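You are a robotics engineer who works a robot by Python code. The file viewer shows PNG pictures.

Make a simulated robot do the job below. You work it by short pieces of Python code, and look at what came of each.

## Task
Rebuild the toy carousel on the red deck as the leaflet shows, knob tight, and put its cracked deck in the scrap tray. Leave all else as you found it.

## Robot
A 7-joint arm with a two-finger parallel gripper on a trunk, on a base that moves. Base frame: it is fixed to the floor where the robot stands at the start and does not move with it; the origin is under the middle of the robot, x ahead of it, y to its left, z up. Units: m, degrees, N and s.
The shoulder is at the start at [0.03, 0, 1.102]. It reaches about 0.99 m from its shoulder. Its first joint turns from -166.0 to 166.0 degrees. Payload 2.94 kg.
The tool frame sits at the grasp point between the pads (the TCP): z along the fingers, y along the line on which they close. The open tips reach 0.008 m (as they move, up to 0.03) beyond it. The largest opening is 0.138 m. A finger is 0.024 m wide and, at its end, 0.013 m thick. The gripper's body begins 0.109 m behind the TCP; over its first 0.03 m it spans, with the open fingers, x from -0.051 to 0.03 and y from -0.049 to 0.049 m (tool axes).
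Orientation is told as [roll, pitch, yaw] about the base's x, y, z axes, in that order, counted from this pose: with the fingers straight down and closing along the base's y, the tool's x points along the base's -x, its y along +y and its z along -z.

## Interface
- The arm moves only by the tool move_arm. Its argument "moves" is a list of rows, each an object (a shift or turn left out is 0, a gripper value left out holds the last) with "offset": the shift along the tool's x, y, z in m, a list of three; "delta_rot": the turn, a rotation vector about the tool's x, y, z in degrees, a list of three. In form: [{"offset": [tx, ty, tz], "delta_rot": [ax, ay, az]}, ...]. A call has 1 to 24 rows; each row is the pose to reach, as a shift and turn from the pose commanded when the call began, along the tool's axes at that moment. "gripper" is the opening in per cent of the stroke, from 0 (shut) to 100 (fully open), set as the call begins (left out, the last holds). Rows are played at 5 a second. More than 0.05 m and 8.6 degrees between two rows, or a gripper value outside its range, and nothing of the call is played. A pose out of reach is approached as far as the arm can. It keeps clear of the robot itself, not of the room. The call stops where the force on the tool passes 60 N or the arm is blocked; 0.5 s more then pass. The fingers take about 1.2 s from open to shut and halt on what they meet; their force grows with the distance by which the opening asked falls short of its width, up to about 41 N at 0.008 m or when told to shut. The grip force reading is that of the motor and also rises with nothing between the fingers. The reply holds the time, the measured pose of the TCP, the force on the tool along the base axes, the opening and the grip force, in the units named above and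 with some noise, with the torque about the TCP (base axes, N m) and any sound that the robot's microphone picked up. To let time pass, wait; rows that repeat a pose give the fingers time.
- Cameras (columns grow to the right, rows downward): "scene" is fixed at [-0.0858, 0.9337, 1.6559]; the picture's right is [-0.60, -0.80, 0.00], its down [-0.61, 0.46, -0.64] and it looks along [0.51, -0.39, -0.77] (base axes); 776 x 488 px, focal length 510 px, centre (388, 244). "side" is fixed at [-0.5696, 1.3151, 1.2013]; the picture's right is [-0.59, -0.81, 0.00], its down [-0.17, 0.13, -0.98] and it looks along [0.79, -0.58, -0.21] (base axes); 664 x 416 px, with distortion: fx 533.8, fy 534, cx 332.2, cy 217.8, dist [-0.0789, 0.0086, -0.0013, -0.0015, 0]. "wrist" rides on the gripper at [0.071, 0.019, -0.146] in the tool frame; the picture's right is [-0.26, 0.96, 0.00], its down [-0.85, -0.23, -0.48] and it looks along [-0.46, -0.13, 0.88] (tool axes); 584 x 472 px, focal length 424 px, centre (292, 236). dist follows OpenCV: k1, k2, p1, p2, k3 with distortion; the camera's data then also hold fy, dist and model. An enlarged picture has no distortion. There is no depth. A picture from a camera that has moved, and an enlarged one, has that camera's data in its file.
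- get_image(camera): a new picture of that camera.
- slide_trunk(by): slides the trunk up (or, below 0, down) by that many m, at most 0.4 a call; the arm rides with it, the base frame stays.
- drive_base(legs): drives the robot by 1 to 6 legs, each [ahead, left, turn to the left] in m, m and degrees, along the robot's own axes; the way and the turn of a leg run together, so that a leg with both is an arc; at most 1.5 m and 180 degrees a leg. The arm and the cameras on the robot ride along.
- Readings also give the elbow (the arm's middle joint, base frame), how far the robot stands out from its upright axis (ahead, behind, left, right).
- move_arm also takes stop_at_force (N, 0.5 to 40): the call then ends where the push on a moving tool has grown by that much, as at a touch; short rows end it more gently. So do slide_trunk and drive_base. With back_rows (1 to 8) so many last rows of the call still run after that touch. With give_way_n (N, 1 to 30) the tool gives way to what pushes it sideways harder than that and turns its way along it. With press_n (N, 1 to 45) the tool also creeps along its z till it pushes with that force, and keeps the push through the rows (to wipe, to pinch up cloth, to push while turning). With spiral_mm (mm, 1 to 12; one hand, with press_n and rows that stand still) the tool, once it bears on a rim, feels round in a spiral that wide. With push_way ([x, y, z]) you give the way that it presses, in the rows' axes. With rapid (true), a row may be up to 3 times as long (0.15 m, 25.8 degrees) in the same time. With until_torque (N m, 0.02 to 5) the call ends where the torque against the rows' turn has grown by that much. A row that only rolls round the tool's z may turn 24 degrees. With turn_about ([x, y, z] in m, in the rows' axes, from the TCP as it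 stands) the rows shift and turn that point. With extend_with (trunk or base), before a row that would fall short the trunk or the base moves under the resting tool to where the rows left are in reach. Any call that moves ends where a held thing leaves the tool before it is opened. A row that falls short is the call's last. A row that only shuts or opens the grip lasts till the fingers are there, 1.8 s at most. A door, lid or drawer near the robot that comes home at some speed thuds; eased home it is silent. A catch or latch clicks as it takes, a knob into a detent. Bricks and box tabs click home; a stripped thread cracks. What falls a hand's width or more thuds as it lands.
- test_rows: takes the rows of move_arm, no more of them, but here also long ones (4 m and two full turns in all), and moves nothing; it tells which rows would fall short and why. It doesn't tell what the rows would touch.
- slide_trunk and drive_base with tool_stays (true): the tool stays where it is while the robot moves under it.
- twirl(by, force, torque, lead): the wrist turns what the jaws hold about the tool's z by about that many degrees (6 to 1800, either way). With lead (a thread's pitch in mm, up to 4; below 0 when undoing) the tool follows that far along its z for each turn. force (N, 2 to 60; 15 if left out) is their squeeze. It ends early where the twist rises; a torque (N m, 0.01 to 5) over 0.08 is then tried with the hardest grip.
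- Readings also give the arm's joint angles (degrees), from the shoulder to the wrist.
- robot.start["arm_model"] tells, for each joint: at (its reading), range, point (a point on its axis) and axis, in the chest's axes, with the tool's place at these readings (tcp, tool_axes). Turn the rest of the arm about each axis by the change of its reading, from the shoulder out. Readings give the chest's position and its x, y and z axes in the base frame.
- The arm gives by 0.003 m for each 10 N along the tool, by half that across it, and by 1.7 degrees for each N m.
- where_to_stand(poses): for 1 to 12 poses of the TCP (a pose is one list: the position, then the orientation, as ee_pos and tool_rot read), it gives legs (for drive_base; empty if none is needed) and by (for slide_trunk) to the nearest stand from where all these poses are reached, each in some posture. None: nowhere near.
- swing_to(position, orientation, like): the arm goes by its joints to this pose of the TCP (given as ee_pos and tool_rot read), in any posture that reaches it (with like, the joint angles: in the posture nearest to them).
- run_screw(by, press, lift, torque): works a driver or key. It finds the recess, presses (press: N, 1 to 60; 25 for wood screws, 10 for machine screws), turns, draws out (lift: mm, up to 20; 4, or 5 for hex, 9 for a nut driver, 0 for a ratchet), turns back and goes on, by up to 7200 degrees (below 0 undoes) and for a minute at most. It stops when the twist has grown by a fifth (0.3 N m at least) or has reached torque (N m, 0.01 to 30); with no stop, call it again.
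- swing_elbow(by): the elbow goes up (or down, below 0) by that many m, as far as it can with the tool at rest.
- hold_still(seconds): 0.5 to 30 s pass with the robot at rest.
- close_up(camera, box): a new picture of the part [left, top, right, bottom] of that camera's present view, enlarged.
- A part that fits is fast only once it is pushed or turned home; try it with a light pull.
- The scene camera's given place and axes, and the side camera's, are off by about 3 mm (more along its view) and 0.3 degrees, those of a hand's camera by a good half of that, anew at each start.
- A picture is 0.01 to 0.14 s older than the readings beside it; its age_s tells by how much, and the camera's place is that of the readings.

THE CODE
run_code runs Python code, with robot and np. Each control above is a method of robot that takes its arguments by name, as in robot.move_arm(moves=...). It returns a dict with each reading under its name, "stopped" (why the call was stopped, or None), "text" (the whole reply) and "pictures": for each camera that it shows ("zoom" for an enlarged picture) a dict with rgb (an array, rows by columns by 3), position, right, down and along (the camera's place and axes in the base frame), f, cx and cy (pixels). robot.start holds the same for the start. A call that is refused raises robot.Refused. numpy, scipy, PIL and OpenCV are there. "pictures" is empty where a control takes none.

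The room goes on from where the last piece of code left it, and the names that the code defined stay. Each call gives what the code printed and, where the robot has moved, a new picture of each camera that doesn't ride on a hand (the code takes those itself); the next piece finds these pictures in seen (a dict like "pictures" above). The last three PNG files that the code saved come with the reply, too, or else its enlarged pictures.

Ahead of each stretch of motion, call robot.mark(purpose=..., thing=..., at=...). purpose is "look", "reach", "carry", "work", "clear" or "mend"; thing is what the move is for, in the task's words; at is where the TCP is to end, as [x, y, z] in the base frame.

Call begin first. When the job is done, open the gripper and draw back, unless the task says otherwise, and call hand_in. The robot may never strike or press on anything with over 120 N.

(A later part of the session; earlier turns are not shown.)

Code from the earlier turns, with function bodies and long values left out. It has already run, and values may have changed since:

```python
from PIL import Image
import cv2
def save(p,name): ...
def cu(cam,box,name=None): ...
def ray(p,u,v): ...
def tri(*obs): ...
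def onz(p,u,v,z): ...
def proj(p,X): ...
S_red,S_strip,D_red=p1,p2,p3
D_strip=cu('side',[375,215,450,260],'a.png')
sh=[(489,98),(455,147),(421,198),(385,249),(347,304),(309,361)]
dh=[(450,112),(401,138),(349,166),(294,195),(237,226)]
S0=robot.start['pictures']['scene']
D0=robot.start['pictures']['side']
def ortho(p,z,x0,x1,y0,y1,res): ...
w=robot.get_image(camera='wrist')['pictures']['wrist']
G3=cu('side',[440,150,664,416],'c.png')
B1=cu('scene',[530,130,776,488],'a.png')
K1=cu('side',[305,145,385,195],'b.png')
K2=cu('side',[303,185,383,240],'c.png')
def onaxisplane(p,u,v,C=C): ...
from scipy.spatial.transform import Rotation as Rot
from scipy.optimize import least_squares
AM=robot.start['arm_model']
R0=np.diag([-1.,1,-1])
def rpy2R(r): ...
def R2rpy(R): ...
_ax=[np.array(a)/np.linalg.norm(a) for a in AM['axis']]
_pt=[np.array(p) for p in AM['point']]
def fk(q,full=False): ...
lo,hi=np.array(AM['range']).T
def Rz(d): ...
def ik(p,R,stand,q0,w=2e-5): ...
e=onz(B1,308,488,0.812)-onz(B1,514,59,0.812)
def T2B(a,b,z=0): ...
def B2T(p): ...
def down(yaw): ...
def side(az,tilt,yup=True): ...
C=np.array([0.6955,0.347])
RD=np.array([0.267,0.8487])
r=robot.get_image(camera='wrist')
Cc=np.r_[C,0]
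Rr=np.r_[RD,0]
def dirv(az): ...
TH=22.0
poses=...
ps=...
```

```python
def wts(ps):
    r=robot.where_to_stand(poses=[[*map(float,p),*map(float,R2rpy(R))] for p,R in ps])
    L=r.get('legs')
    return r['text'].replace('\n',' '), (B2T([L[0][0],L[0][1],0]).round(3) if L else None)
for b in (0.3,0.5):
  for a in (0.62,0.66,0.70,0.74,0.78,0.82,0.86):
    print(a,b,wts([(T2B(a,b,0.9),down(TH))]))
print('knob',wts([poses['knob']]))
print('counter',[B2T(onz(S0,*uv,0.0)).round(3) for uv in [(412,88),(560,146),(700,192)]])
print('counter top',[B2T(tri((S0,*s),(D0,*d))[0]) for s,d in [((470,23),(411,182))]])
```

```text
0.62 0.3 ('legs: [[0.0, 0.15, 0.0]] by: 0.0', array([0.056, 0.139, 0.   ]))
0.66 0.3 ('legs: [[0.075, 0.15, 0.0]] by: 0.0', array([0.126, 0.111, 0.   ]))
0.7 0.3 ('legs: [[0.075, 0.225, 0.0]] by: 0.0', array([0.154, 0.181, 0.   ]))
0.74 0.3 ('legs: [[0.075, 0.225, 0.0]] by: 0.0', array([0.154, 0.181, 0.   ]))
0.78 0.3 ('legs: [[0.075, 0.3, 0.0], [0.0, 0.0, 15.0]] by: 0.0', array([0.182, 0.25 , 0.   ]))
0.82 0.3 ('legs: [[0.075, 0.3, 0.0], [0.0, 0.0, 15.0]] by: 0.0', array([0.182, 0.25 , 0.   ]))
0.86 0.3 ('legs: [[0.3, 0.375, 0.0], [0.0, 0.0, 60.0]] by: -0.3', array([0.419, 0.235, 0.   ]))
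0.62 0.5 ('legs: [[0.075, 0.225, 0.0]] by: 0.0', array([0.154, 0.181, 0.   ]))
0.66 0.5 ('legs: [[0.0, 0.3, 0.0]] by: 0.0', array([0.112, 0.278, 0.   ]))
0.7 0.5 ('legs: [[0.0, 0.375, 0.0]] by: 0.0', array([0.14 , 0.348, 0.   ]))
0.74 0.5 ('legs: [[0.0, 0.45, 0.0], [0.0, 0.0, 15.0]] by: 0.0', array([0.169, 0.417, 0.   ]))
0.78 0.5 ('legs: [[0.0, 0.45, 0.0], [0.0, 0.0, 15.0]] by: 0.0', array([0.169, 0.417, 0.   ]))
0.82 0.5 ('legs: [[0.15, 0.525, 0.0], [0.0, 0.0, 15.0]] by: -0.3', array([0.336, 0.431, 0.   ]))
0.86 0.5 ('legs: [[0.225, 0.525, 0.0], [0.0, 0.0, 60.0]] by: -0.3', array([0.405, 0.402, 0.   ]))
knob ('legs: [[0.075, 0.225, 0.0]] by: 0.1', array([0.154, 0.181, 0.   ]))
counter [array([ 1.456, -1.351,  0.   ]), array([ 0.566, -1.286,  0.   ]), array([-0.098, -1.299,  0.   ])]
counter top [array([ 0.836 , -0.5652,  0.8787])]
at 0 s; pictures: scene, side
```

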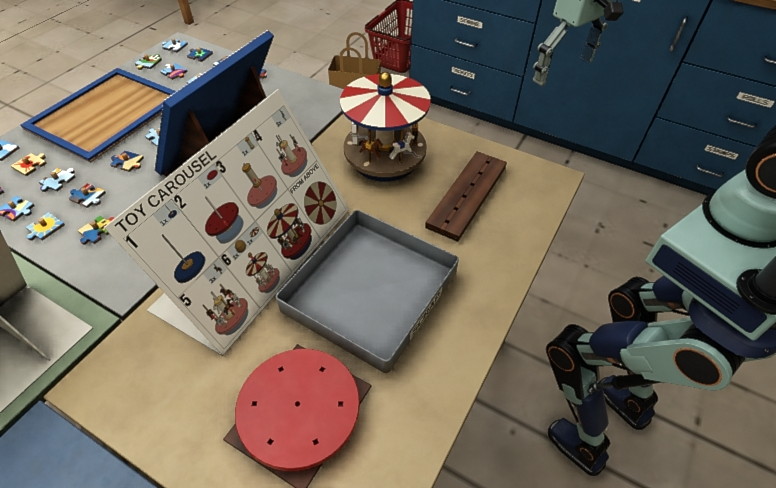

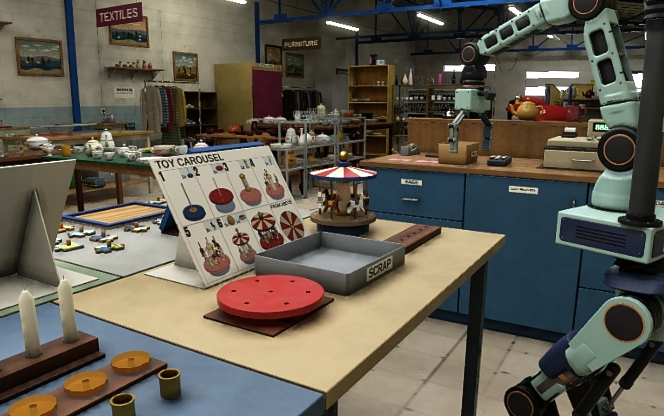

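```python
from scipy.spatial.transform import Slerp
def wimg(): return robot.get_image(camera='wrist')['pictures']['wrist']
print(np.array([np.r_[w['position'],w['along']] for w in [wimg() for _ in range(4)]]))
ST={'r':robot.start}
def upd(r,show=True):
    ST['r']=r
    if show: print('t',r['time'],'pos',r['ee_pos'],'rot',r['tool_rot'],'F',r['force'],'M',r['moment'],'w',r['grip_width'],'gf',r['grip_force'],'q',r['joint angles'],'STOP' if r['stopped'] else '',r['stopped'] or '')
    return r
def pose(): return np.array(ST['r']['ee_pos'],float),rpy2R(ST['r']['tool_rot'])
def mark(purpose,thing,at): robot.mark(purpose=purpose,thing=thing,at=[round(float(x),4) for x in at])
def plan(wps,v=0.045,w=8.0,blend=0.03,start=None,acc=0.02,vend=None):
    p0,Ra=start or pose()
    P=[p0];Rs=[Ra]
    for x in wps:
        P.append(np.array(x[0],float));Rs.append(Rs[-1] if x[1] is None else x[1])
    P=np.array(P);Q=Rot.from_matrix(np.array(Rs));n=len(P)
    L=np.array([max(np.linalg.norm(P[i+1]-P[i]),np.degrees((Q[i].inv()*Q[i+1]).magnitude())*v/w,1e-5) for i in range(n-1)])
    S=np.r_[0,np.cumsum(L)];sl=Slerp(S,Q)
    def lin(s):
        s=min(max(s,0),S[-1]);return np.array([np.interp(s,S,P[:,k]) for k in range(3)]),sl(s)
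    def at(s):
        for i in range(1,n-1):
            b=min(blend,L[i-1]*.5,L[i]*.5)
            if b>0 and abs(s-S[i])<b:
                u=(s-S[i]+b)/(2*b);pa,qa=lin(S[i]-b);pb,qb=lin(S[i]+b)
                p=(1-u)**2*pa+2*u*(1-u)*P[i]+u*u*pb
                q=Q[i]*Rot.from_rotvec((1-u)**2*(Q[i].inv()*qa).as_rotvec()+u*u*(Q[i].inv()*qb).as_rotvec())
                return p,q
        return lin(s)
    T=S[-1];N=1
    while True:
        k=np.arange(N);st=np.minimum(v,np.minimum(acc*(k+0.6),(vend or acc)*(N-k-0.5)))
        if st.sum()>=T:break
        N+=1
    ss=np.cumsum(st)*T/st.sum()
    return [(lambda a:(a[0],a[1].as_matrix()))(at(s)) for s in ss]
def torows(path,start):
    p0,Ra=start
    return [{'offset':[float(x) for x in Ra.T@(p-p0)],'delta_rot':[float(x) for x in Rot.from_matrix(Ra.T@R).as_rotvec(degrees=True)]} for p,R in path]
def go(wps,grip=None,v=0.045,w=8.0,blend=0.03,acc=0.02,vend=None,show=True,test=False,hold=0,**kw):
    start=pose();path=plan(wps,v,w,blend,start,acc,vend);path=path+[path[-1]]*hold
    if test:
        print(len(path),'rows');print(robot.test_rows(moves=torows(path[::max(1,int(np.ceil(len(path)/23)))]+[path[-1]],start))['text']);return path
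    nch=int(np.ceil(len(path)/24));sz=int(np.ceil(len(path)/nch))
    for i in range(0,len(path),sz):
        a=dict(kw)
        if grip is not None and i==0:a['gripper']=float(grip)
        r=upd(robot.move_arm(moves=torows(path[i:i+sz],start),**a),show)
        if r['stopped']:break
        start=path[i:i+sz][-1]
    return r
def grip(pc,show=True): return upd(robot.move_arm(moves=[{'offset':[0,0,0],'delta_rot':[0,0,0]}],gripper=float(pc)),show)
def pc(wd): return wd/0.138*100
mark('reach','knob',[C[0],C[1],1.06])
r=upd(robot.slide_trunk(by=0.095))
r=upd(robot.drive_base(legs=[[0.082,0.19,0]]));print(r['text'])
W1=wimg();save(W1,'a.png')
```

```text
[[ 0.3987  0.062   1.215   0.4588 -0.1253 -0.8796]
 [ 0.3987  0.062   1.215   0.4588 -0.1253 -0.8796]
 [ 0.3987  0.062   1.215   0.4588 -0.1253 -0.8796]
 [ 0.3987  0.062   1.215   0.4588 -0.1253 -0.8796]]
t 1.7 pos [0.47, 0.0427, 1.1644] rot [0.0, 0.0, 0.0] F [0.6, 0.5, -1.0] M [0.01, -0.02, 0.02] w 0.1379 gf 0.0 q [-9.5, 11.8, -4.5, 101.5, 1.0, 66.7, 4.7]  
t 4.1 pos [0.5545, 0.2334, 1.1648] rot [0.0, -0.1, 0.2] F [-0.3, 0.3, -0.2] M [-0.03, 0.0, 0.02] w 0.1379 gf 0.1 q [-9.5, 11.8, -4.5, 101.4, 1.0, 66.8, 4.7]  
time: 4.1
ee_pos: [0.5545, 0.2334, 1.1648]
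tool_rot: [0.0, -0.1, 0.2]
force: [-0.3, 0.3, -0.2]
moment: [-0.03, 0.0, 0.02]
grip_width: 0.1379
grip_force: 0.1
joint angles: [-9.5, 11.8, -4.5, 101.4, 1.0, 66.8, 4.7]
elbow: [0.2201, 0.2027, 1.5417]
trunk travel left (down, up): [-0.418, 0.036]
robot x, y, heading: [0.0826, 0.1914, 0.2]
stands out: [0.521, 0.283, 0.301, 0.283]
chest position: [0.0841, 0.189, 1.1978]
chest axes: [[1.0, 0.003, 0.0001], [-0.003, 1.0, 0.0002], [-0.0001, -0.0002, 1.0]]
at 4 s; pictures: scene, side, a.png
```

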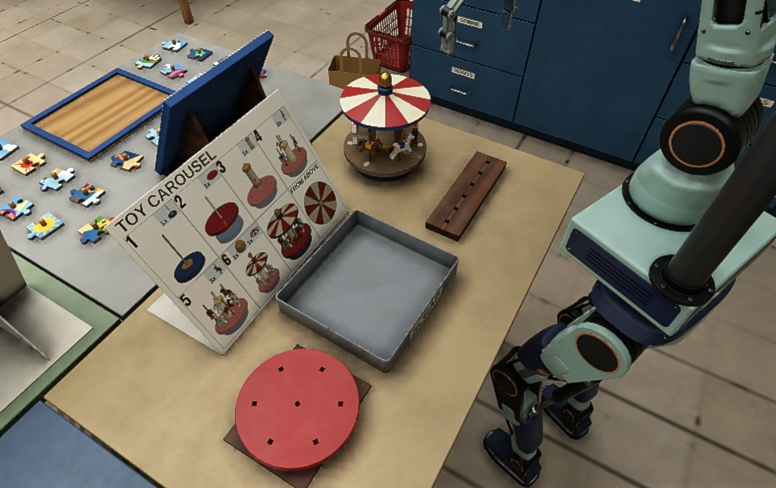

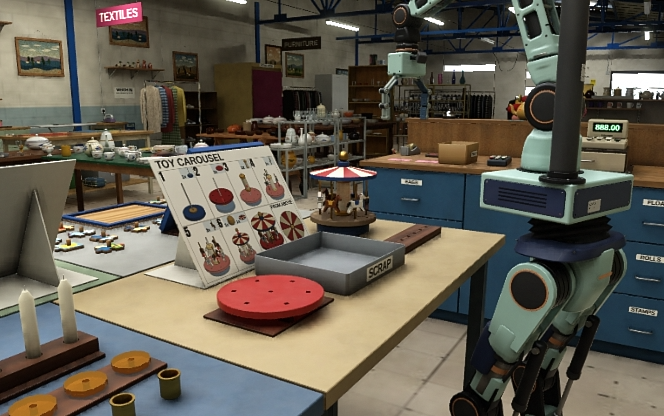

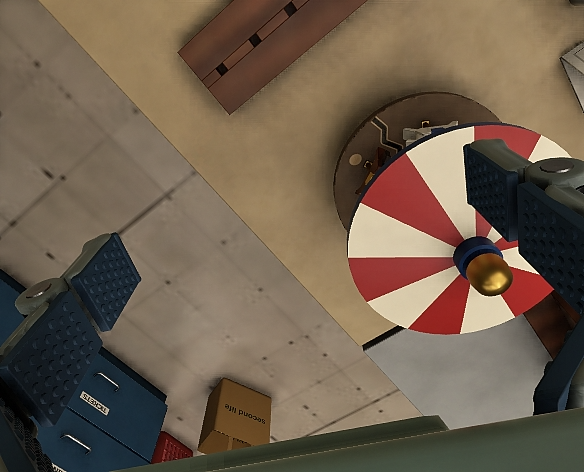

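```python
W0=w
W1a=cu('wrist',[170,0,320,121],'a.png')
W1b=cu('wrist',[420,205,550,310],'b.png')
S_knob=cu('scene',[350,62,420,106],'c.png')
print({k:v for k,v in W1.items() if k!='rgb'})
print(proj(W1b,[*C,1.04]),proj(W1a,[0.5214,0.1683,0.8333]))
```

```text
{'position': array([0.4817, 0.2531, 1.3104]), 'right': array([ 0.2591,  0.9659, -0.0004]), 'down': array([ 0.8494, -0.2277,  0.4761]), 'along': array([ 0.4598, -0.1236, -0.8794]), 'f': 424.0, 'cx': 292.0, 'cy': 236.0, 'age_s': 0.027}
[283.1817 324.2018] [211.9791 277.6733]
at 4 s; pictures: a.png, b.png, c.png
```

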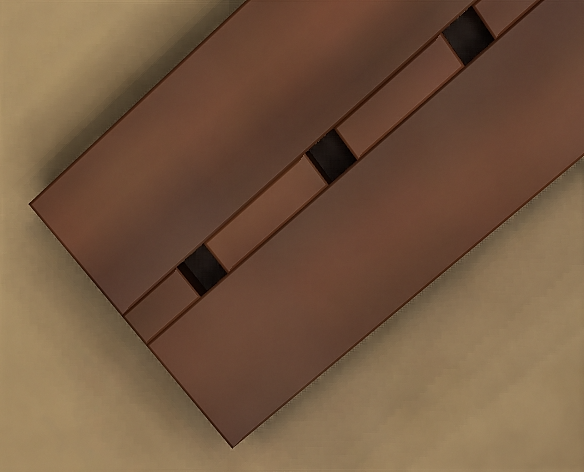

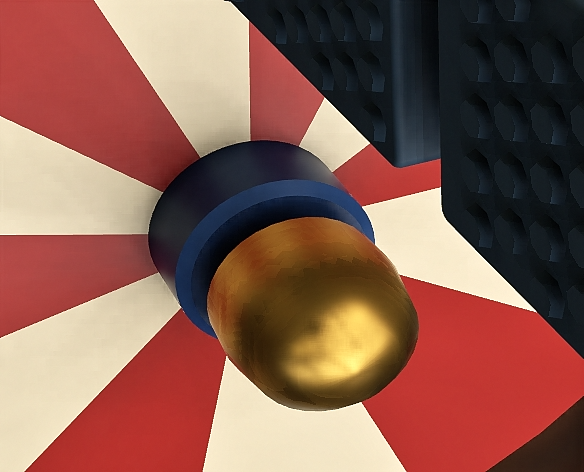

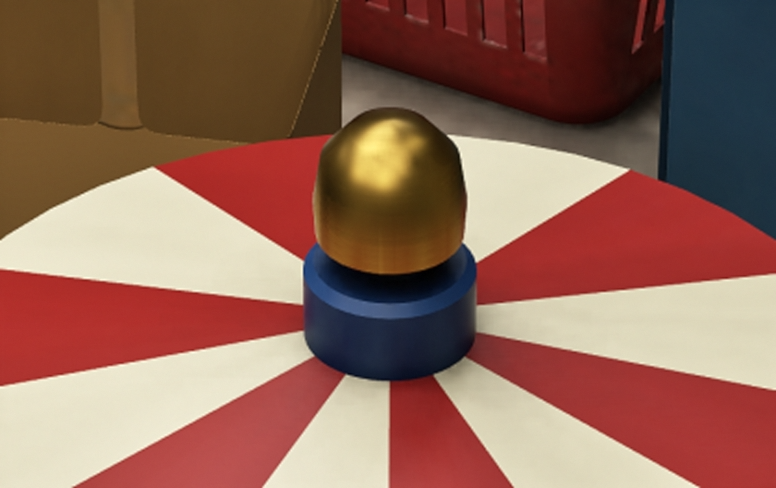

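```python
mark('reach','knob',[C[0],C[1],1.06])
C=np.array([0.695,0.349])
r=go([([C[0],C[1],1.125],down(0)),([C[0],C[1],1.10],down(0))],grip=pc(0.05))
W2=wimg();save(W2,'a.png')
W2a=cu('wrist',[190,130,400,300],'b.png')
D2=cu('side',[305,110,385,185],'c.png')
```

```text
t 6.0 pos [0.6931, 0.3516, 1.0997] rot [0.0, 0.2, 0.0] F [0.0, 0.6, 0.0] M [0.0, 0.02, -0.03] w 0.0504 gf 0.1 q [-16.3, 40.4, -1.6, 68.0, 1.1, 71.7, 14.9]
at 6 s; pictures: scene, side, a.png, b.png, c.png
```

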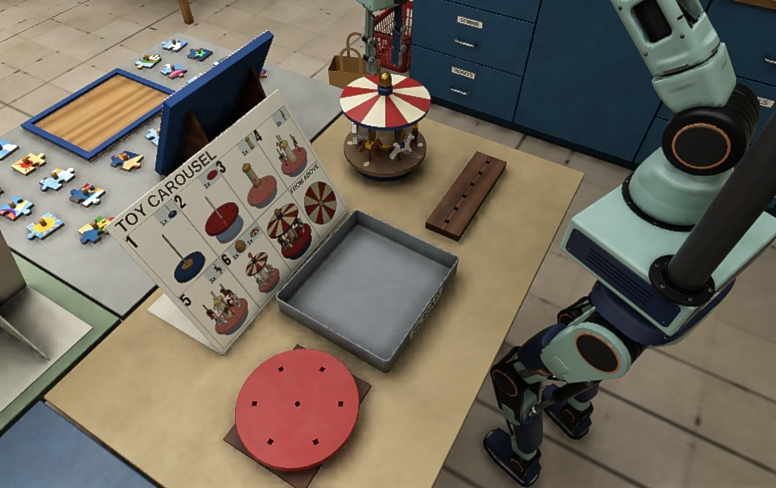

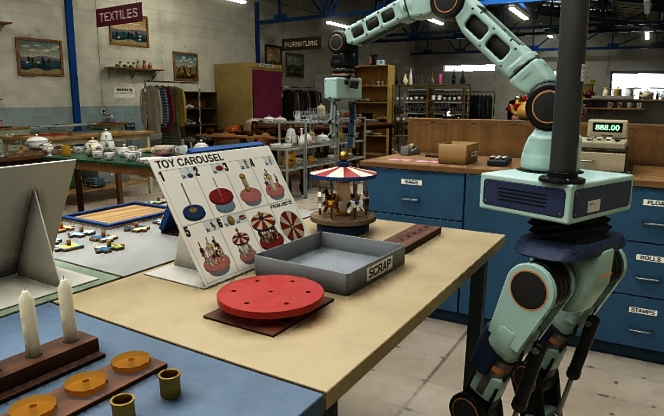

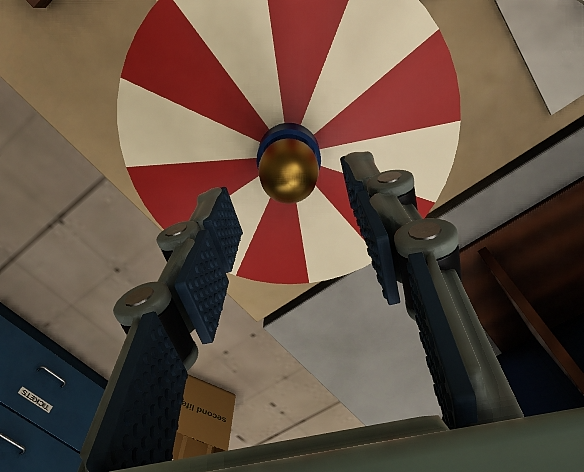

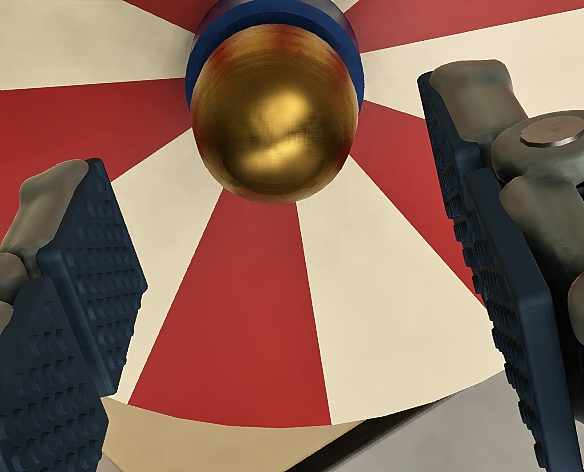

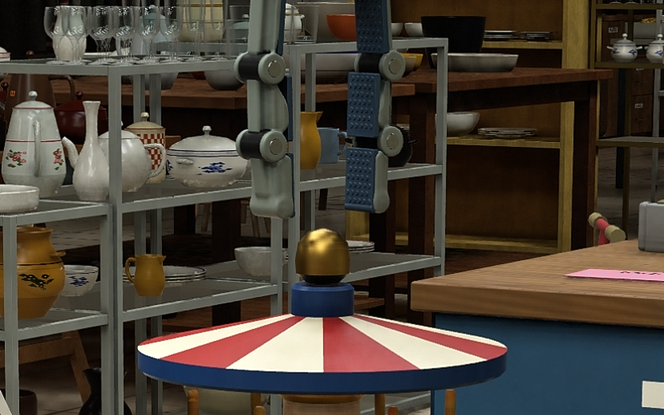

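```python
print(r['text'])
print({k:v for k,v in W2.items() if k!='rgb'})
p,R=pose();print('mount',R.T@(W2['position']-p))
from scipy.ndimage import map_coordinates,gaussian_filter1d,gaussian_filter
def edges(p,pts,nrm,half=6,chan=None,minc=8,sign=0):
    """subpixel strongest colour edge along normals"""
    im=np.asarray(p['rgb']).astype(float);H,Wd=im.shape[:2]
    t=np.arange(-half,half+.01,0.25);out=[];ok=[]
    for x,n in zip(pts,nrm):
        tg=np.array([-n[1],n[0]]);pr=0
        xy=x[None]+t[:,None]*n[None]
        if xy.min()<2 or xy[:,0].max()>Wd-3 or xy[:,1].max()>H-3: out.append(x);ok.append(False);continue
        for s in (-1,0,1):
            q=xy+s*tg-0.5
            pr=pr+np.stack([map_coordinates(im[...,c],[q[:,1],q[:,0]],order=1) for c in range(3)],1)/3
        g=gaussian_filter1d(pr,3,axis=0,order=1,mode='nearest')*4
        m=np.linalg.norm(g,axis=1) if chan is None else (np.abs(g@chan) if sign==0 else sign*(g@chan))
        i=int(np.argmax(m));good=m[i]>minc and 1<i<len(t)-2
        d=0
        if good:
            den=m[i-1]-2*m[i]+m[i+1];d=0.5*(m[i-1]-m[i+1])/den if den<0 else 0
        out.append(x+(t[i]+d*0.25)*n);ok.append(good)
    return np.array(out),np.array(ok)
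def draw(p,name,*sets,scale=1):
    im=np.asarray(p['rgb']).astype(np.uint8).copy()
    if scale!=1: im=cv2.resize(im,None,fx=scale,fy=scale,interpolation=cv2.INTER_CUBIC)
    for s,c in zip(sets,[(0,255,0),(0,255,255),(255,0,255),(255,255,0)]):
        for u,v in np.reshape(s,(-1,2)):
            if np.isfinite(u) and abs(u)<5000 and abs(v)<5000: cv2.circle(im,(int(round((u*scale-.5)*16)),int(round((v*scale-.5)*16))),16,c,-1,cv2.LINE_AA,4)
    Image.fromarray(im).save(name)
for uv in [(121,77),(125,166),(236,276),(309,282),(460,121),(440,30)]:
    X=onz(W2,*uv,0.991);print(X,np.hypot(*(X[:2]-C)),np.degrees(np.arctan2(*(X[:2]-C)[::-1]))%30)
W2b=cu('wrist',[100,0,480,307],'a.png')
S_can=cu('scene',[335,66,437,135],'b.png')
```

```text
time: 6.0
ee_pos: [0.6931, 0.3516, 1.0997]
tool_rot: [0.0, 0.2, 0.0]
force: [0.0, 0.6, 0.0]
moment: [0.0, 0.02, -0.03]
grip_width: 0.0504
grip_force: 0.1
joint angles: [-16.3, 40.4, -1.6, 68.0, 1.1, 71.7, 14.9]
elbow: [0.367, 0.2622, 1.452]
joints allow a turn about the tool's z of: [180.0, -210.0]
trunk travel left (down, up): [-0.418, 0.036]
robot x, y, heading: [0.0827, 0.1918, 0.2]
stands out: [0.661, 0.283, 0.301, 0.283]
chest position: [0.0843, 0.1894, 1.1978]
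chest axes: [[1.0, 0.0031, 0.0001], [-0.0031, 1.0, 0.0], [-0.0001, 0.0, 1.0]]
{'position': array([0.6231, 0.3709, 1.2453]), 'right': array([ 0.2619,  0.9652, -0.0019]), 'down': array([ 0.8506, -0.2298,  0.4729]), 'along': array([ 0.456 , -0.1255, -0.8811]), 'f': 424.0, 'cx': 292.0, 'cy': 236.0, 'age_s': 0.037}
mount [ 0.0705  0.0193 -0.1454]
[0.6306 0.2679 0.991 ] 0.10356624484203061 21.58561446307945
[0.6795 0.2468 0.991 ] 0.10337599272863474 21.354680312566927
[0.7757 0.2874 0.991 ] 0.10150125881703079 22.618147444896252
[0.7943 0.3367 0.991 ] 0.10009296709972017 22.919164970268397
[0.7059 0.4513 0.991 ] 0.10285998139881519 23.89256965972922
[0.6538 0.4448 0.991 ] 0.10429656431143972 23.272071101253246
at 6 s; pictures: a.png, b.png
```

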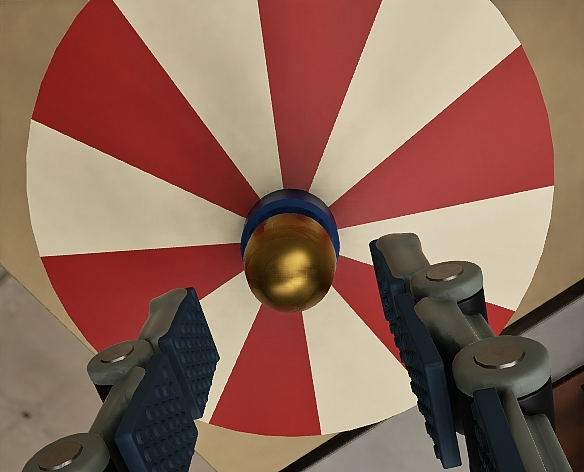

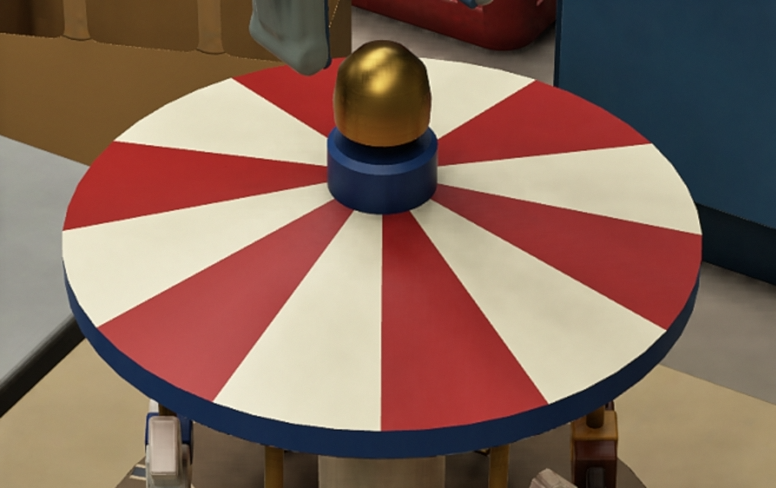

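```python
OBS=[]  # (cam, picture, name, u, v, sigma_px)
def add(cam,p,items,s=1.0):
    for n,(u,v) in items.items(): OBS.append((cam,p,n,u,v,s))
add('wrist',W2b,{'c7':(31,119),'c8':(39,257),'c10':(210,424),'c11':(320,434),'c1':(514,311),'c2':(554,186),'c3':(522,45)})
add('scene',S_can,{'c4':(381,430),'c5':(549,404),'c6':(666,331),'c7':(702,234),'c8':(653,143),'c9':(536,80),'c11':(233,78),'c0':(113,140),'c1':(62,230),'c2':(98,327),'c3':(214,400)},1.5)
add('side',K1,{'c4':(319,266),'c5':(465,263),'c6':(567,249),'c7':(595,231),'c3':(172,262),'c2':(70,247),'c1':(41,228)},1.5)
add('wrist',W1b,{'apex':(250,232)},1.5);add('scene',S_knob,{'apex':(390,314)},2)
for uv in [(411,146),(357,200),(347,258),(368,302),(412,329),(461,334),(516,318)]:
    X=onz(W1,*uv,0.993);k=int(round((np.degrees(np.arctan2(*(X[:2]-C)[::-1]))-22.6)/30))%12;add('wrist',W1,{'c%d'%k:uv},1.0)
add('scene',S_strip,{'h%d'%i:x for i,x in enumerate(sh)},1.5);add('side',D_strip,{'h%d'%i:x for i,x in enumerate(dh)},1.5)
add('wrist',W1a,{'h0':(202.5,269.5),'h1':(331.5,156),'h2':(468.5,36),'s0':(30,204),'s1':(232,447)},1.0)
add('wrist',W0,{'h0':(444,122),'h1':(491,89),'h2':(542.5,53.5),'s0':(391,99),'s1':(441,172)},1.0)
add('scene',S_strip,{'s0':(574,97),'s1':(440,49)},1.5);add('side',D_strip,{'s0':(587,113)},1.5)
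ra=[(380,219),(327,108),(458,109),(517,219),(437,340),(293,340),(242,218)]
rb=[(337,156),(277,110),(432,111),(501,157),(404,209),(231,208),(173,156)]
add('scene',S_red,{'r%d'%i:x for i,x in enumerate(ra)},1.0);add('side',D_red,{'r%d'%i:x for i,x in enumerate(rb)},1.0)
CAL={'scene':np.zeros(6),'side':np.zeros(6),'wrist':np.zeros(6)}
def camtype(p):
    for c,o in (('scene',S0),('side',D0)):
        if np.linalg.norm(p['position']-o['position'])<1e-3:return c
    return 'wrist'
def fix(p,x=None,extra=None):
    x=CAL[camtype(p)] if x is None else x
    M=np.stack([p['right'],p['down'],p['along']],1).astype(float)
    U,_,Vt=np.linalg.svd(M);M=U@Vt
    pos=p['position']+M@x[:3];M=M@Rot.from_rotvec(x[3:]).as_matrix()
    if extra is not None: pos=pos+extra
    q=dict(p);q.update(position=pos,right=M[:,0],down=M[:,1],along=M[:,2]);return q
def BA(levels=(),show=True):
    names=sorted({o[2] for o in OBS});names=[n for n in names if sum(o[2]==n for o in OBS)>=2]
    ob=[o for o in OBS if o[2] in names]
    X0=np.array([tri(*[(o[1],o[3],o[4]) for o in ob if o[2]==n])[0] for n in names])
    keys=sorted({tuple(o[1]['position']) for o in ob if o[0]=='wrist'})
    pr=np.r_[[.003,.003,.005],[np.radians(.3)]*3,[.003,.003,.005],[np.radians(.3)]*3,[.0018,.0018,.0028],[np.radians(.18)]*3]
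    nk=len(keys)*3
    def f(z):
        c={'scene':z[:6],'side':z[6:12],'wrist':z[12:18]};E=z[18:18+nk].reshape(-1,3);X=z[18+nk:].reshape(-1,3);res=[];cache={}
        for cam,p,n,u,v,s in ob:
            if id(p) not in cache: cache[id(p)]=fix(p,c[cam],E[keys.index(tuple(p['position']))] if cam=='wrist' else None)
            res+=list((proj(cache[id(p)],X[names.index(n)])-[u,v])/s)
        for pre,sg in levels:
            zz=np.array([X[i,2] for i,n in enumerate(names) if n.startswith(pre)]);res+=list((zz-zz.mean())/sg)
        return np.r_[res,z[:18]/pr,E.ravel()/0.0003]
    s=least_squares(f,np.r_[np.zeros(18+nk),X0.ravel()],x_scale=0.001,loss='soft_l1')
    z=s.x;CAL.update(scene=z[:6],side=z[6:12],wrist=z[12:18])
    cov=np.linalg.inv(s.jac.T@s.jac);sd=np.sqrt(np.diag(cov))
    if show:
        print('rms',np.sqrt(np.mean(s.fun[:2*len(ob)]**2)))
        for i,c in enumerate(CAL):print(c,CAL[c][:3]*1000,np.degrees(CAL[c][3:]),'sd',(sd[6*i:6*i+3]*1000).round(1),np.degrees(sd[6*i+3:6*i+6]).round(2))
        for o,rr in zip(ob,s.fun[:2*len(ob)].reshape(-1,2)):
            if np.abs(rr).max()>2.5:print('bad',o[0],o[2],rr)
    return dict(zip(names,z[18+nk:].reshape(-1,3))),dict(zip(names,sd[18+nk:].reshape(-1,3)))
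PT,SD=BA(levels=[('h',0.0003),('r',0.0003),('c',0.0006)])
for n in PT:print(n,PT[n],(SD[n]*1000).round(1))
cp=np.array([PT[n] for n in PT if n[0]=='c'])
s=least_squares(lambda x:np.hypot(cp[:,0]-x[0],cp[:,1]-x[1])-x[2],[*C,0.1]);print(s.x)
```

```text
rms 0.8022746125956076
scene [ 0.4745  0.5119 -2.4993] [ 0.1295  0.1994 -0.2162] sd [2.2 2.5 2.8] [0.14 0.13 0.11]
side [-1.6746 -0.0422 -0.707 ] [0.1711 0.0824 0.062 ] sd [2.5 2.5 3.1] [0.11 0.11 0.13]
wrist [-0.542   0.1475  0.6674] [-0.0685  0.0287 -0.0722] sd [1.8 1.7 2.4] [0.16 0.15 0.1 ]
bad scene c6 [0.0092 4.5418]
bad wrist c7 [2.9311 2.5325]
bad wrist c10 [-3.2072 -0.0208]
bad wrist s0 [3.9556 3.473 ]
apex [0.6914 0.3491 1.0188] [2.1 2.  2.4]
c0 [0.784  0.3885 0.9977] [2.3 2.1 2.5]
c1 [0.7517 0.4289 0.9978] [2.2 2.  2.5]
c10 [0.7718 0.2899 0.998 ] [2.2 2.1 2.5]
c11 [0.7902 0.3367 0.9978] [2.3 2.1 2.5]
c2 [0.7038 0.4486 0.9977] [2.1 1.9 2.4]
c3 [0.6526 0.4417 0.9977] [2.  1.9 2.4]
c4 [0.6109 0.4102 0.998 ] [2.1 2.  2.4]
c5 [0.5913 0.3623 0.9976] [2.1 2.  2.4]
c6 [0.595  0.3138 0.9983] [2.1 2.1 2.4]
c7 [0.6309 0.2692 0.9973] [2.1 2.  2.4]
c8 [0.6792 0.2493 0.9975] [2.1 2.1 2.5]
c9 [0.7297 0.2576 0.9979] [2.3 2.2 2.5]
h0 [0.5198 0.1667 0.8382] [2.1 2.2 2.5]
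h1 [0.5023 0.2083 0.8382] [2.1 2.1 2.5]
h2 [0.4849 0.2499 0.8382] [2.1 2.1 2.5]
h3 [0.4674 0.2915 0.8382] [2.2 2.2 2.5]
h4 [0.4497 0.3333 0.8382] [2.2 2.1 2.5]
r0 [0.2648 0.8475 0.8555] [2.2 2.  2.2]
r1 [0.3347 0.8387 0.8554] [2.2 2.  2.2]
r2 [0.292  0.7829 0.8554] [2.2 2.  2.2]
r3 [0.2227 0.7916 0.8554] [2.1 2.  2.2]
r4 [0.1955 0.8565 0.8554] [2.1 2.  2.2]
r5 [0.2375 0.9122 0.8555] [2.2 2.  2.2]
r6 [0.3075 0.9035 0.8554] [2.2 2.  2.2]
s0 [0.4928 0.1279 0.8374] [2.1 2.2 2.6]
s1 [0.5662 0.1592 0.8387] [2.2 2.2 2.8]
[0.6906 0.3492 0.1005]
at 6 s; pictures: none, as the robot has not moved
```

```python
def camM(p):
    M=np.stack([p['right'],p['down'],p['along']],1).astype(float);U,_,Vt=np.linalg.svd(M);return U@Vt
MT=[]
for wi,pp,rr in [(W0,[0.469,0.0424,1.0694],[0,0,0]),(W1,[0.5545,0.2334,1.1648],[0,-.1,.2]),(W2,[0.6931,0.3516,1.0997],[0,.2,0])]:
    R=rpy2R(rr);MT.append((R.T@(wi['position']-pp),R.T@camM(wi)));print(MT[-1][0],MT[-1][1].T.ravel())
L=cu('wrist',[185,175,265,290],'a.png');Rp=cu('wrist',[325,140,405,270],'b.png')
F=fix(W2a);p,R=pose()
for uv in [(103,160),(148,287),(418,76),(447,213)]:
    print(R.T@(onz(F,*uv,p[2]-0.03)-p))
F=fix(W1);R=rpy2R([0,-.1,.2]);p=np.array([0.5545,0.2334,1.1648])
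for uv in [(117,233),(141,279),(464,144),(467,203)]:
    print(R.T@(onz(F,*uv,p[2]-0.008)-p))
p,R=pose()
mk=[p+R@[sx*0.012,sy*0.0252,0.03] for sx in(-1,1) for sy in (-1,1)]
draw(L,'a.png',proj(fix(L),mk));draw(Rp,'b.png',proj(fix(Rp),mk));draw(D2,'c.png',proj(fix(D2),mk))
```

```text
[ 0.0703  0.0196 -0.1456] [-0.2632  0.9648  0.0001 -0.8487 -0.2314 -0.4756 -0.4588 -0.1253  0.8797]
[ 0.0725  0.02   -0.1457] [-0.2625  0.9649  0.0008 -0.8494 -0.2306 -0.4746 -0.4578 -0.1252  0.8802]
[ 0.0705  0.0193 -0.1454] [-0.2619  0.9651  0.001  -0.8489 -0.2298 -0.4759 -0.4591 -0.1255  0.8795]
[ 0.0096 -0.0277  0.03  ]
[-0.014 -0.028  0.03 ]
[0.0101 0.0236 0.03  ]
[-0.0137  0.0233  0.03  ]
[ 0.0123 -0.0713  0.008 ]
[-0.0112 -0.0714  0.008 ]
[0.0129 0.0686 0.008 ]
[-0.0115  0.068   0.008 ]
at 6 s; pictures: a.png, b.png, c.png
```

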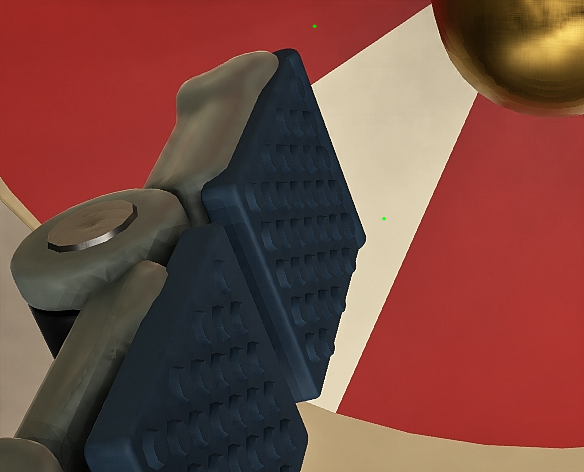

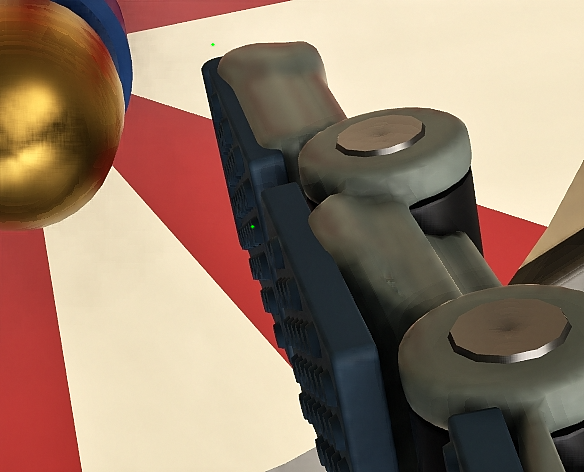

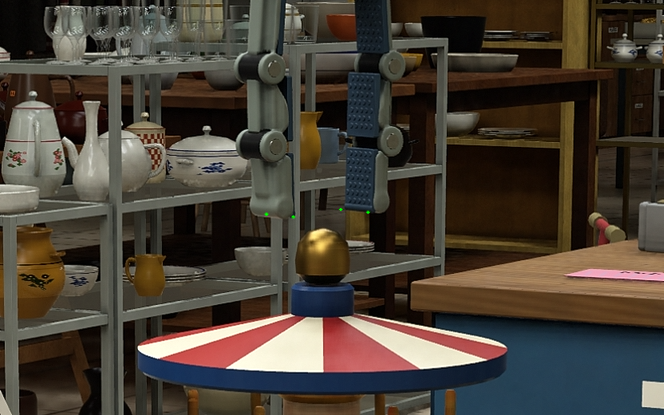

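```python
MP=np.array([0.071,0.0193,-0.1456])
_r=np.array([-0.2625,0.9649,0.0]);_a=np.array([-0.4588,-0.1248,0.8797]);_a/=np.linalg.norm(_a);_r-=_a*(_a@_r);_r/=np.linalg.norm(_r)
MR=np.stack([_r,np.cross(_a,_r),_a],1)
def toolof(wp):
    R=camM(wp)@MR.T;return wp['position']-R@MP,R
for wi in (W0,W1,W2): p,R=toolof(wi);print(p,R2rpy(R))
TOBS=[] # (cam,pic,toolpose,sx,sy,width,ztipkey,u,v,s)
T1=toolof(W1);T2=toolof(W2)
for sx,sy,uv in [(1,-1,(117,233)),(-1,-1,(141,279)),(1,1,(464,144)),(-1,1,(467,203))]: TOBS.append(('wrist',W1,T1,sx,sy,0.1379,0,*uv,1.2))
for sx,sy,uv in [(1,-1,(297,48)),(-1,-1,(367,240))]: TOBS.append(('wrist',L,T2,sx,sy,0.0504,1,*uv,4))
TOBS.append(('wrist',Rp,T2,1,1,0.0504,1,201,63,4))
for sx,sy,uv in [(-1,-1,(345,208)),(1,-1,(373,212)),(1,1,(293,216))]: TOBS.append(('side',D2,T2,sx,sy,0.0504,1,*uv,1.5))
def BA(levels=(),show=True):
    names=sorted({o[2] for o in OBS});names=[n for n in names if sum(o[2]==n for o in OBS)>=2]
    ob=[o for o in OBS if o[2] in names]
    X0=np.array([tri(*[(o[1],o[3],o[4]) for o in ob if o[2]==n])[0] for n in names])
    keys=sorted({tuple(o[1]['position']) for o in ob if o[0]=='wrist'})
    pr=np.r_[[.003,.003,.005],[np.radians(.3)]*3,[.003,.003,.005],[np.radians(.3)]*3,[.0018,.0018,.0028],[np.radians(.18)]*3,[.0005,.0007,.001,.001]]
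    nk=len(keys)*3;m=22
    def f(z):
        c={'scene':z[:6],'side':z[6:12],'wrist':z[12:18]};E=z[m:m+nk].reshape(-1,3);X=z[m+nk:].reshape(-1,3);res=[];cache={}
        for cam,p,n,u,v,s in ob:
            if id(p) not in cache: cache[id(p)]=fix(p,c[cam],E[keys.index(tuple(p['position']))] if cam=='wrist' else None)
            res+=list((proj(cache[id(p)],X[names.index(n)])-[u,v])/s)
        for cam,p,(tp,tR),sx,sy,wd,k,u,v,s in TOBS:
            Y=tp+tR@[sx*(0.012+z[18]),sy*(wd/2+0.0005+z[19]),[0.008,0.0298][k]+z[20+k]]
            res+=list((proj(fix(p,c[cam]),Y)-[u,v])/s)
        for pre,sg in levels:
            zz=np.array([X[i,2] for i,n in enumerate(names) if n.startswith(pre)]);res+=list((zz-zz.mean())/sg)
        return np.r_[res,z[:m]/pr,E.ravel()/0.0002]
    s=least_squares(f,np.r_[np.zeros(m+nk),X0.ravel()],x_scale=0.001,loss='soft_l1')
    z=s.x;CAL.update(scene=z[:6],side=z[6:12],wrist=z[12:18])
    cov=np.linalg.inv(s.jac.T@s.jac);sd=np.sqrt(np.diag(cov))
    if show:
        print('rms',np.sqrt(np.mean(s.fun[:2*len(ob)]**2)),'finger',z[18:22]*1000,s.fun[2*len(ob):2*len(ob)+2*len(TOBS)].round(1))
        for i,c in enumerate(CAL):print(c,CAL[c][:3]*1000,np.degrees(CAL[c][3:]),'sd',(sd[6*i:6*i+3]*1000).round(1),np.degrees(sd[6*i+3:6*i+6]).round(2))
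        for o,rr in zip(ob,s.fun[:2*len(ob)].reshape(-1,2)):
            if np.abs(rr).max()>2.5:print('bad',o[0],o[2],rr)
    return dict(zip(names,z[m+nk:].reshape(-1,3))),dict(zip(names,sd[m+nk:].reshape(-1,3)))
OBS[:]=[o for o in OBS if not (o[1] is W0 and o[2]=='s0')]
PT,SD=BA(levels=[('h',0.0003),('r',0.0003),('c',0.0006)])
for n in ['apex','c0','h0','h4','r0']:print(n,PT[n],(SD[n]*1000).round(1))
cp=np.array([PT[n] for n in PT if n[0]=='c'])
s=least_squares(lambda x:np.hypot(cp[:,0]-x[0],cp[:,1]-x[1])-x[2],[*C,0.1]);print(s.x)
C=(s.x[:2]+PT['apex'][:2])/2
for nm,u,v in [('knob top',319,51),('knob l',278,100),('knob low l',279,118),('knob bot l',292,132),('hub tl',272,142),('hub bl',272,178),('can l top',40,232),('can l bot',41,265),('pole l',123,294)]:
    print(nm,onaxisplane(fix(K1),u,v,C))
for nm,u,v in [('deck l top',84,232),('deck l bot',84,258),('base l',134,335),('foot l',158,222),('foot r',506,224),('horse head',158,54)]:
    print(nm,onaxisplane(fix(K2),u,v,C))
print('table',tri((fix(S_strip),570,124),(fix(D_strip),585,168)),tri((fix(B1),514,59),(fix(G3),381,131)))
```

```text
[0.4697 0.0426 1.0694] [-0.0092 -0.0056 -0.039 ]
[0.5529 0.234  1.1649] [-0.0305 -0.0338  0.2028]
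[0.6936 0.3515 1.0995] [-0.0638  0.1898  0.0383]
rms 0.7064617729066267 finger [-0.0393  0.1107  0.0561 -0.2331] [-0.1 -0.4  0.7  0.4 -0.6  1.   0.6 -0.2 -0.6 -0.1 -0.6 -0.6  0.6 -0.4 -0.8  0.3 -1.3 -0.6  1.1  0.1]
scene [ 0.4484  0.9419 -2.5235] [ 0.0938  0.1454 -0.2553] sd [2.1 2.5 2.2] [0.12 0.11 0.1 ]
side [-1.6315 -0.01   -0.3824] [0.1643 0.0355 0.0262] sd [2.4 2.5 2.8] [0.09 0.09 0.12]
wrist [ 0.5989 -1.4223  0.2457] [-0.1131  0.1769 -0.0578] sd [0.6 0.6 0.9] [0.16 0.16 0.09]
bad scene c6 [-0.0253  4.8721]
bad wrist c7 [3.0595 2.9446]
bad wrist c10 [-3.3583  0.0157]
apex [0.6904 0.3514 1.0189] [0.8 0.6 1.1]
c0 [0.7829 0.3909 0.9978] [1.1 0.8 1. ]
h0 [0.5191 0.1693 0.8387] [0.8 0.9 1.1]
h4 [0.4491 0.3355 0.8386] [1.2 1.1 1.1]
r0 [0.2641 0.8487 0.8558] [1.7 1.3 1.5]
[0.6898 0.3515 0.1003]
knob top (-0.0001, 1.0618)
knob l (-0.0147, 1.0443)
knob low l (-0.0143, 1.0378)
knob bot l (-0.0096, 1.0328)
hub tl (-0.0168, 1.0292)
hub bl (-0.0168, 1.0163)
can l top (-0.1005, 0.9966)
can l bot (-0.1002, 0.9846)
pole l (-0.0706, 0.9741)
deck l top (-0.1006, 0.8656)
deck l bot (-0.1007, 0.8548)
base l (-0.0807, 0.823)
foot l (-0.0708, 0.8698)
foot r (0.0692, 0.8696)
horse head (-0.0704, 0.9383)
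table (array([0.492 , 0.1301, 0.8187]), [0.6, 0.6]) (array([ 0.3668, -0.0128,  0.8147]), [0.3, 0.3])
at 6 s; pictures: none, as the robot has not moved
```

```python
def pose():
    ST['w']=wimg();return toolof(ST['w'])
print(C)
mark('reach','knob',[C[0],C[1],1.0645])
r=go([([C[0],C[1],1.0645],down(0))],grip=pc(0.044),v=0.02)
p,R=pose();print(p,R2rpy(R))
Z1=cu('side',[318,130,368,180],'a.png');Z2=cu('wrist',[190,110,400,280],'b.png')
```

```text
[0.6901 0.3515]
t 7.0 pos [0.69, 0.3484, 1.0625] rot [0.0, 0.2, -0.1] F [0.4, 1.0, 0.7] M [-0.01, 0.02, -0.01] w 0.0444 gf 0.0 q [-16.2, 41.6, -1.5, 72.1, 1.2, 66.4, 14.8]  
[0.6907 0.3493 1.0627] [-0.0105  0.2048 -0.0269]
at 7 s; pictures: scene, side, a.png, b.png
```

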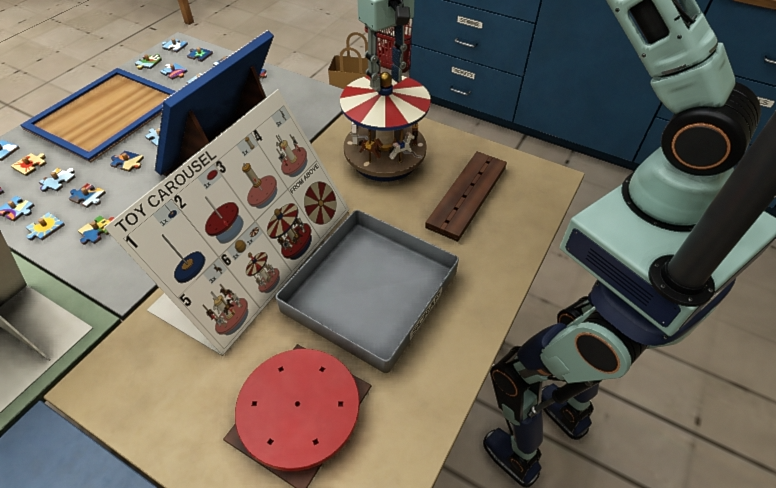

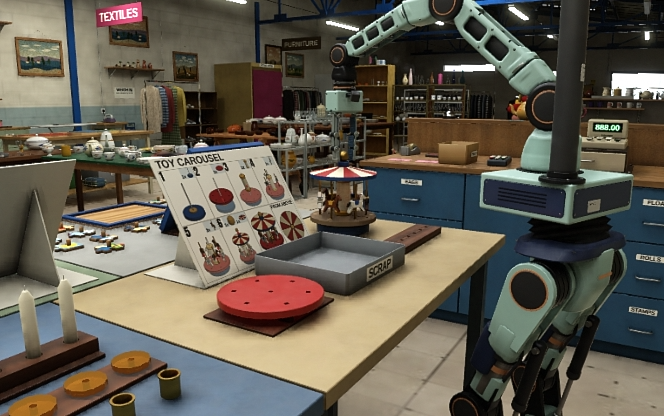

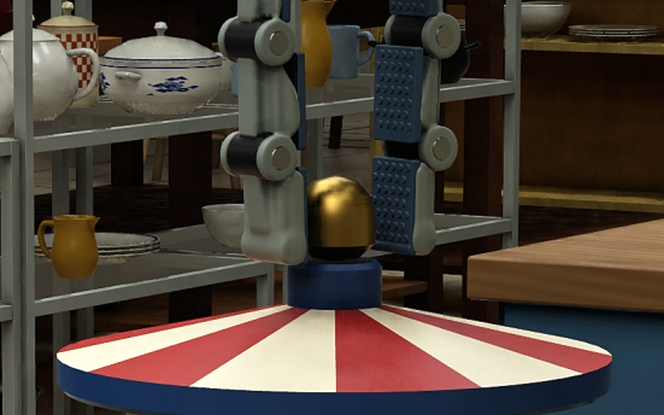

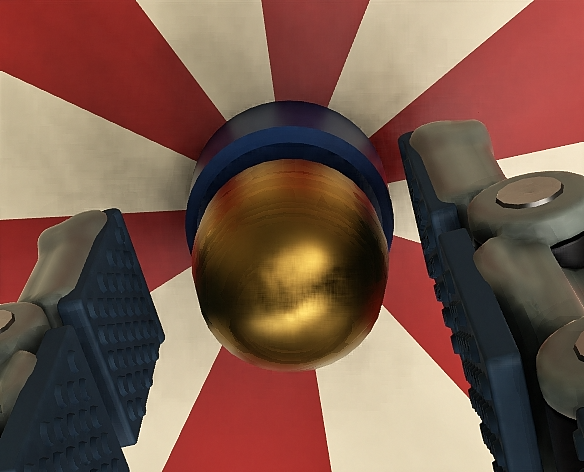

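```python
r=upd(robot.hold_still(seconds=0.5));p,R=pose();print(p,R2rpy(R),r['chest position'],r['robot x, y, heading'])
```

```text
t 7.5 pos [0.6898, 0.3484, 1.0629] rot [0.0, 0.1, 0.0] F [-0.1, -0.3, 0.9] M [0.01, -0.01, 0.0] w 0.0444 gf 0.1 q [-16.2, 41.6, -1.5, 72.2, 1.2, 66.4, 14.8]  
[0.6904 0.3493 1.0631] [-0.0155  0.1898 -0.0192] [0.0844, 0.1895, 1.1978] [0.0827, 0.1918, 0.2]
at 8 s; pictures: scene, side
```

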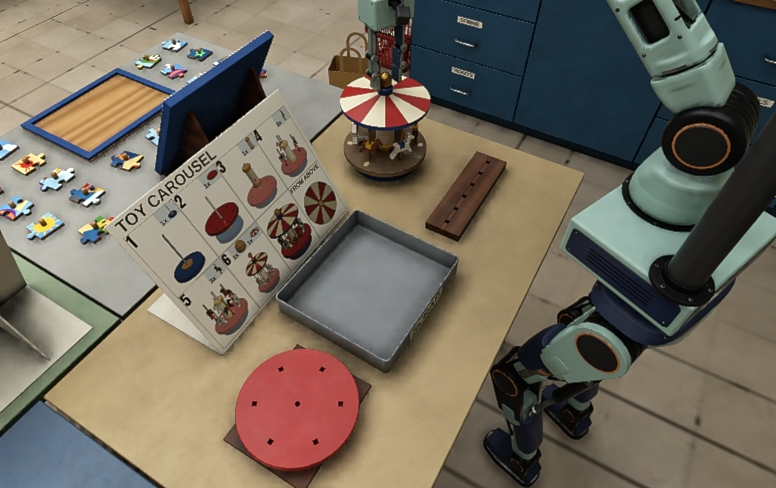

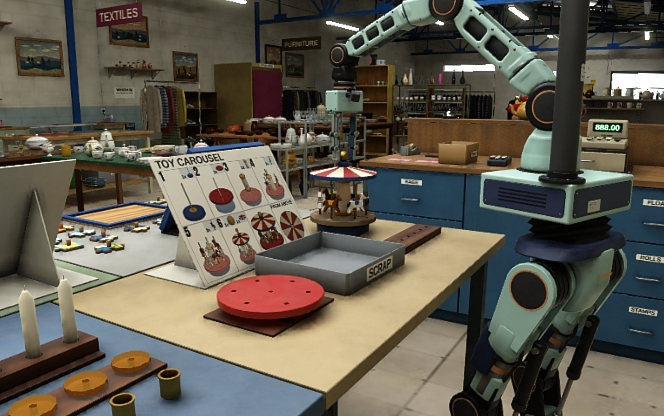

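```python
r=go([([C[0],C[1],1.0648],down(0))],grip=pc(0.037),v=0.002,acc=0.002,hold=1)
p,R=pose();print(p,R2rpy(R))
Z2=cu('wrist',[190,110,400,280],'b.png')
th=np.radians(np.arange(0,360,10))
def circ(c,r,z,th=th): return np.stack([c[0]+r*np.cos(th),c[1]+r*np.sin(th),np.full_like(th,z)],1)
draw(Z2,'b.png',proj(fix(Z2),circ(C,0.017,1.0163)),proj(fix(Z2),circ(C,0.0147,1.049)),proj(fix(Z2),[p+R@[sx*0.012,sy*(r['grip_width']/2+.0006),0.0295] for sx in(-1,1) for sy in (-1,1)]))
```

```text
t 8.7 pos [0.6916, 0.3515, 1.0661] rot [0.1, -0.3, 0.0] F [0.1, 0.1, -0.3] M [-0.01, 0.0, 0.04] w 0.0371 gf 0.1 q [-16.4, 41.1, -1.6, 72.4, 1.1, 66.1, 15.0]  
[0.6908 0.3511 1.0657] [ 0.0377 -0.4252  0.0142]
at 9 s; pictures: scene, side, b.png
```

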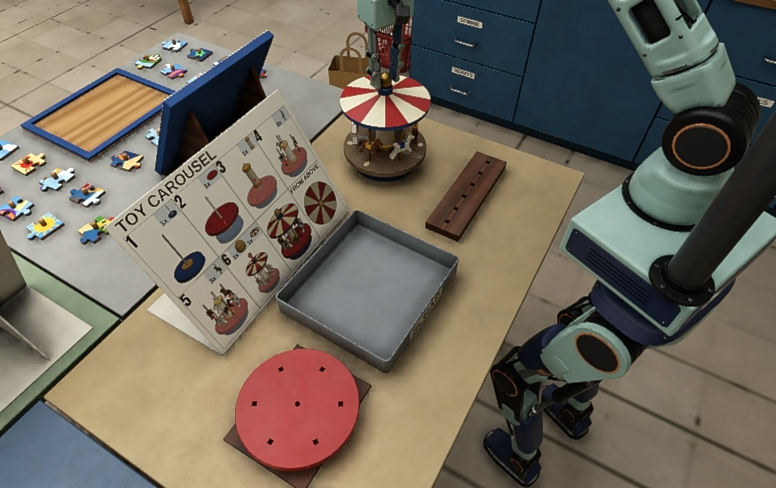

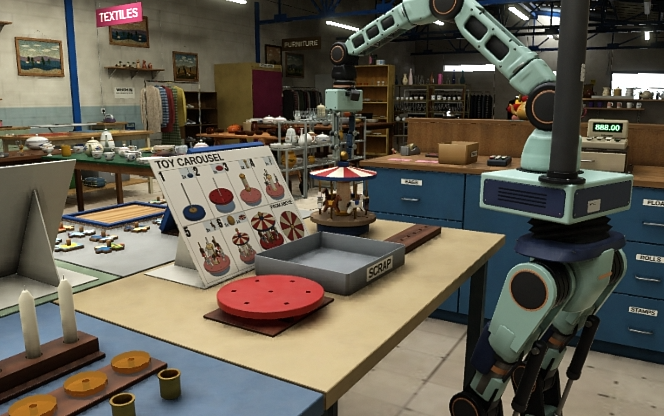

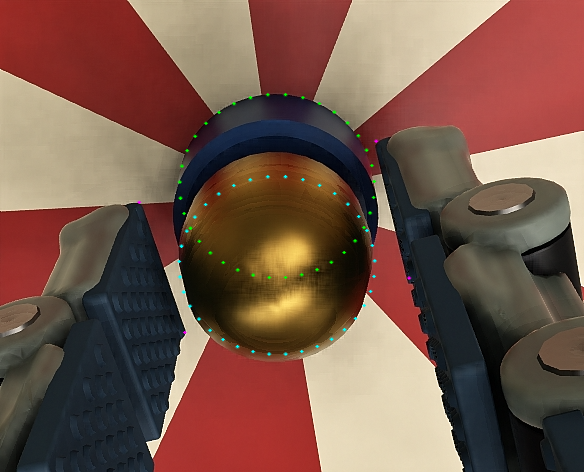

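```python
mark('work','knob',[C[0],C[1],1.069])
r=upd(robot.twirl(by=-720,force=25,torque=0.6,lead=-1.5));print(r['text'])
p,R=pose();print(p,R2rpy(R))
Z1=cu('side',[305,130,385,240],'a.png');Z2=cu('wrist',[190,110,400,280],'b.png')
```

```text
t 58.3 pos [0.692, 0.3504, 1.0689] rot [-0.5, 0.3, -180.0] F [-0.2, -0.4, 0.1] M [0.02, 0.0, -0.01] w 0.0439 gf 0.0 q [5.7, 45.8, 36.7, 72.3, -26.8, 69.9, -148.5]  
time: 58.3
ee_pos: [0.692, 0.3504, 1.0689]
tool_rot: [-0.5, 0.3, -180.0]
force: [-0.2, -0.4, 0.1]
mean force: [-0.29, 0.0, 0.08]
moment: [0.02, 0.0, -0.01]
grip_width: 0.0439
grip_force: 0.0
joint angles: [5.7, 45.8, 36.7, 72.3, -26.8, 69.9, -148.5]
elbow: [0.3911, 0.1839, 1.4273]
trunk travel left (down, up): [-0.418, 0.036]
robot x, y, heading: [0.0827, 0.1918, 0.2]
stands out: [0.703, 0.283, 0.301, 0.283]
chest position: [0.0844, 0.1895, 1.1978]
chest axes: [[1.0, 0.0031, 0.0], [-0.0031, 1.0, 0.0], [0.0, 0.0, 1.0]]
fingers rolled: -720.0
strokes: 5
[0.6912 0.3504 1.0684] [  -0.4754    0.3387 -179.891 ]
at 58 s; pictures: scene, side, a.png, b.png
```

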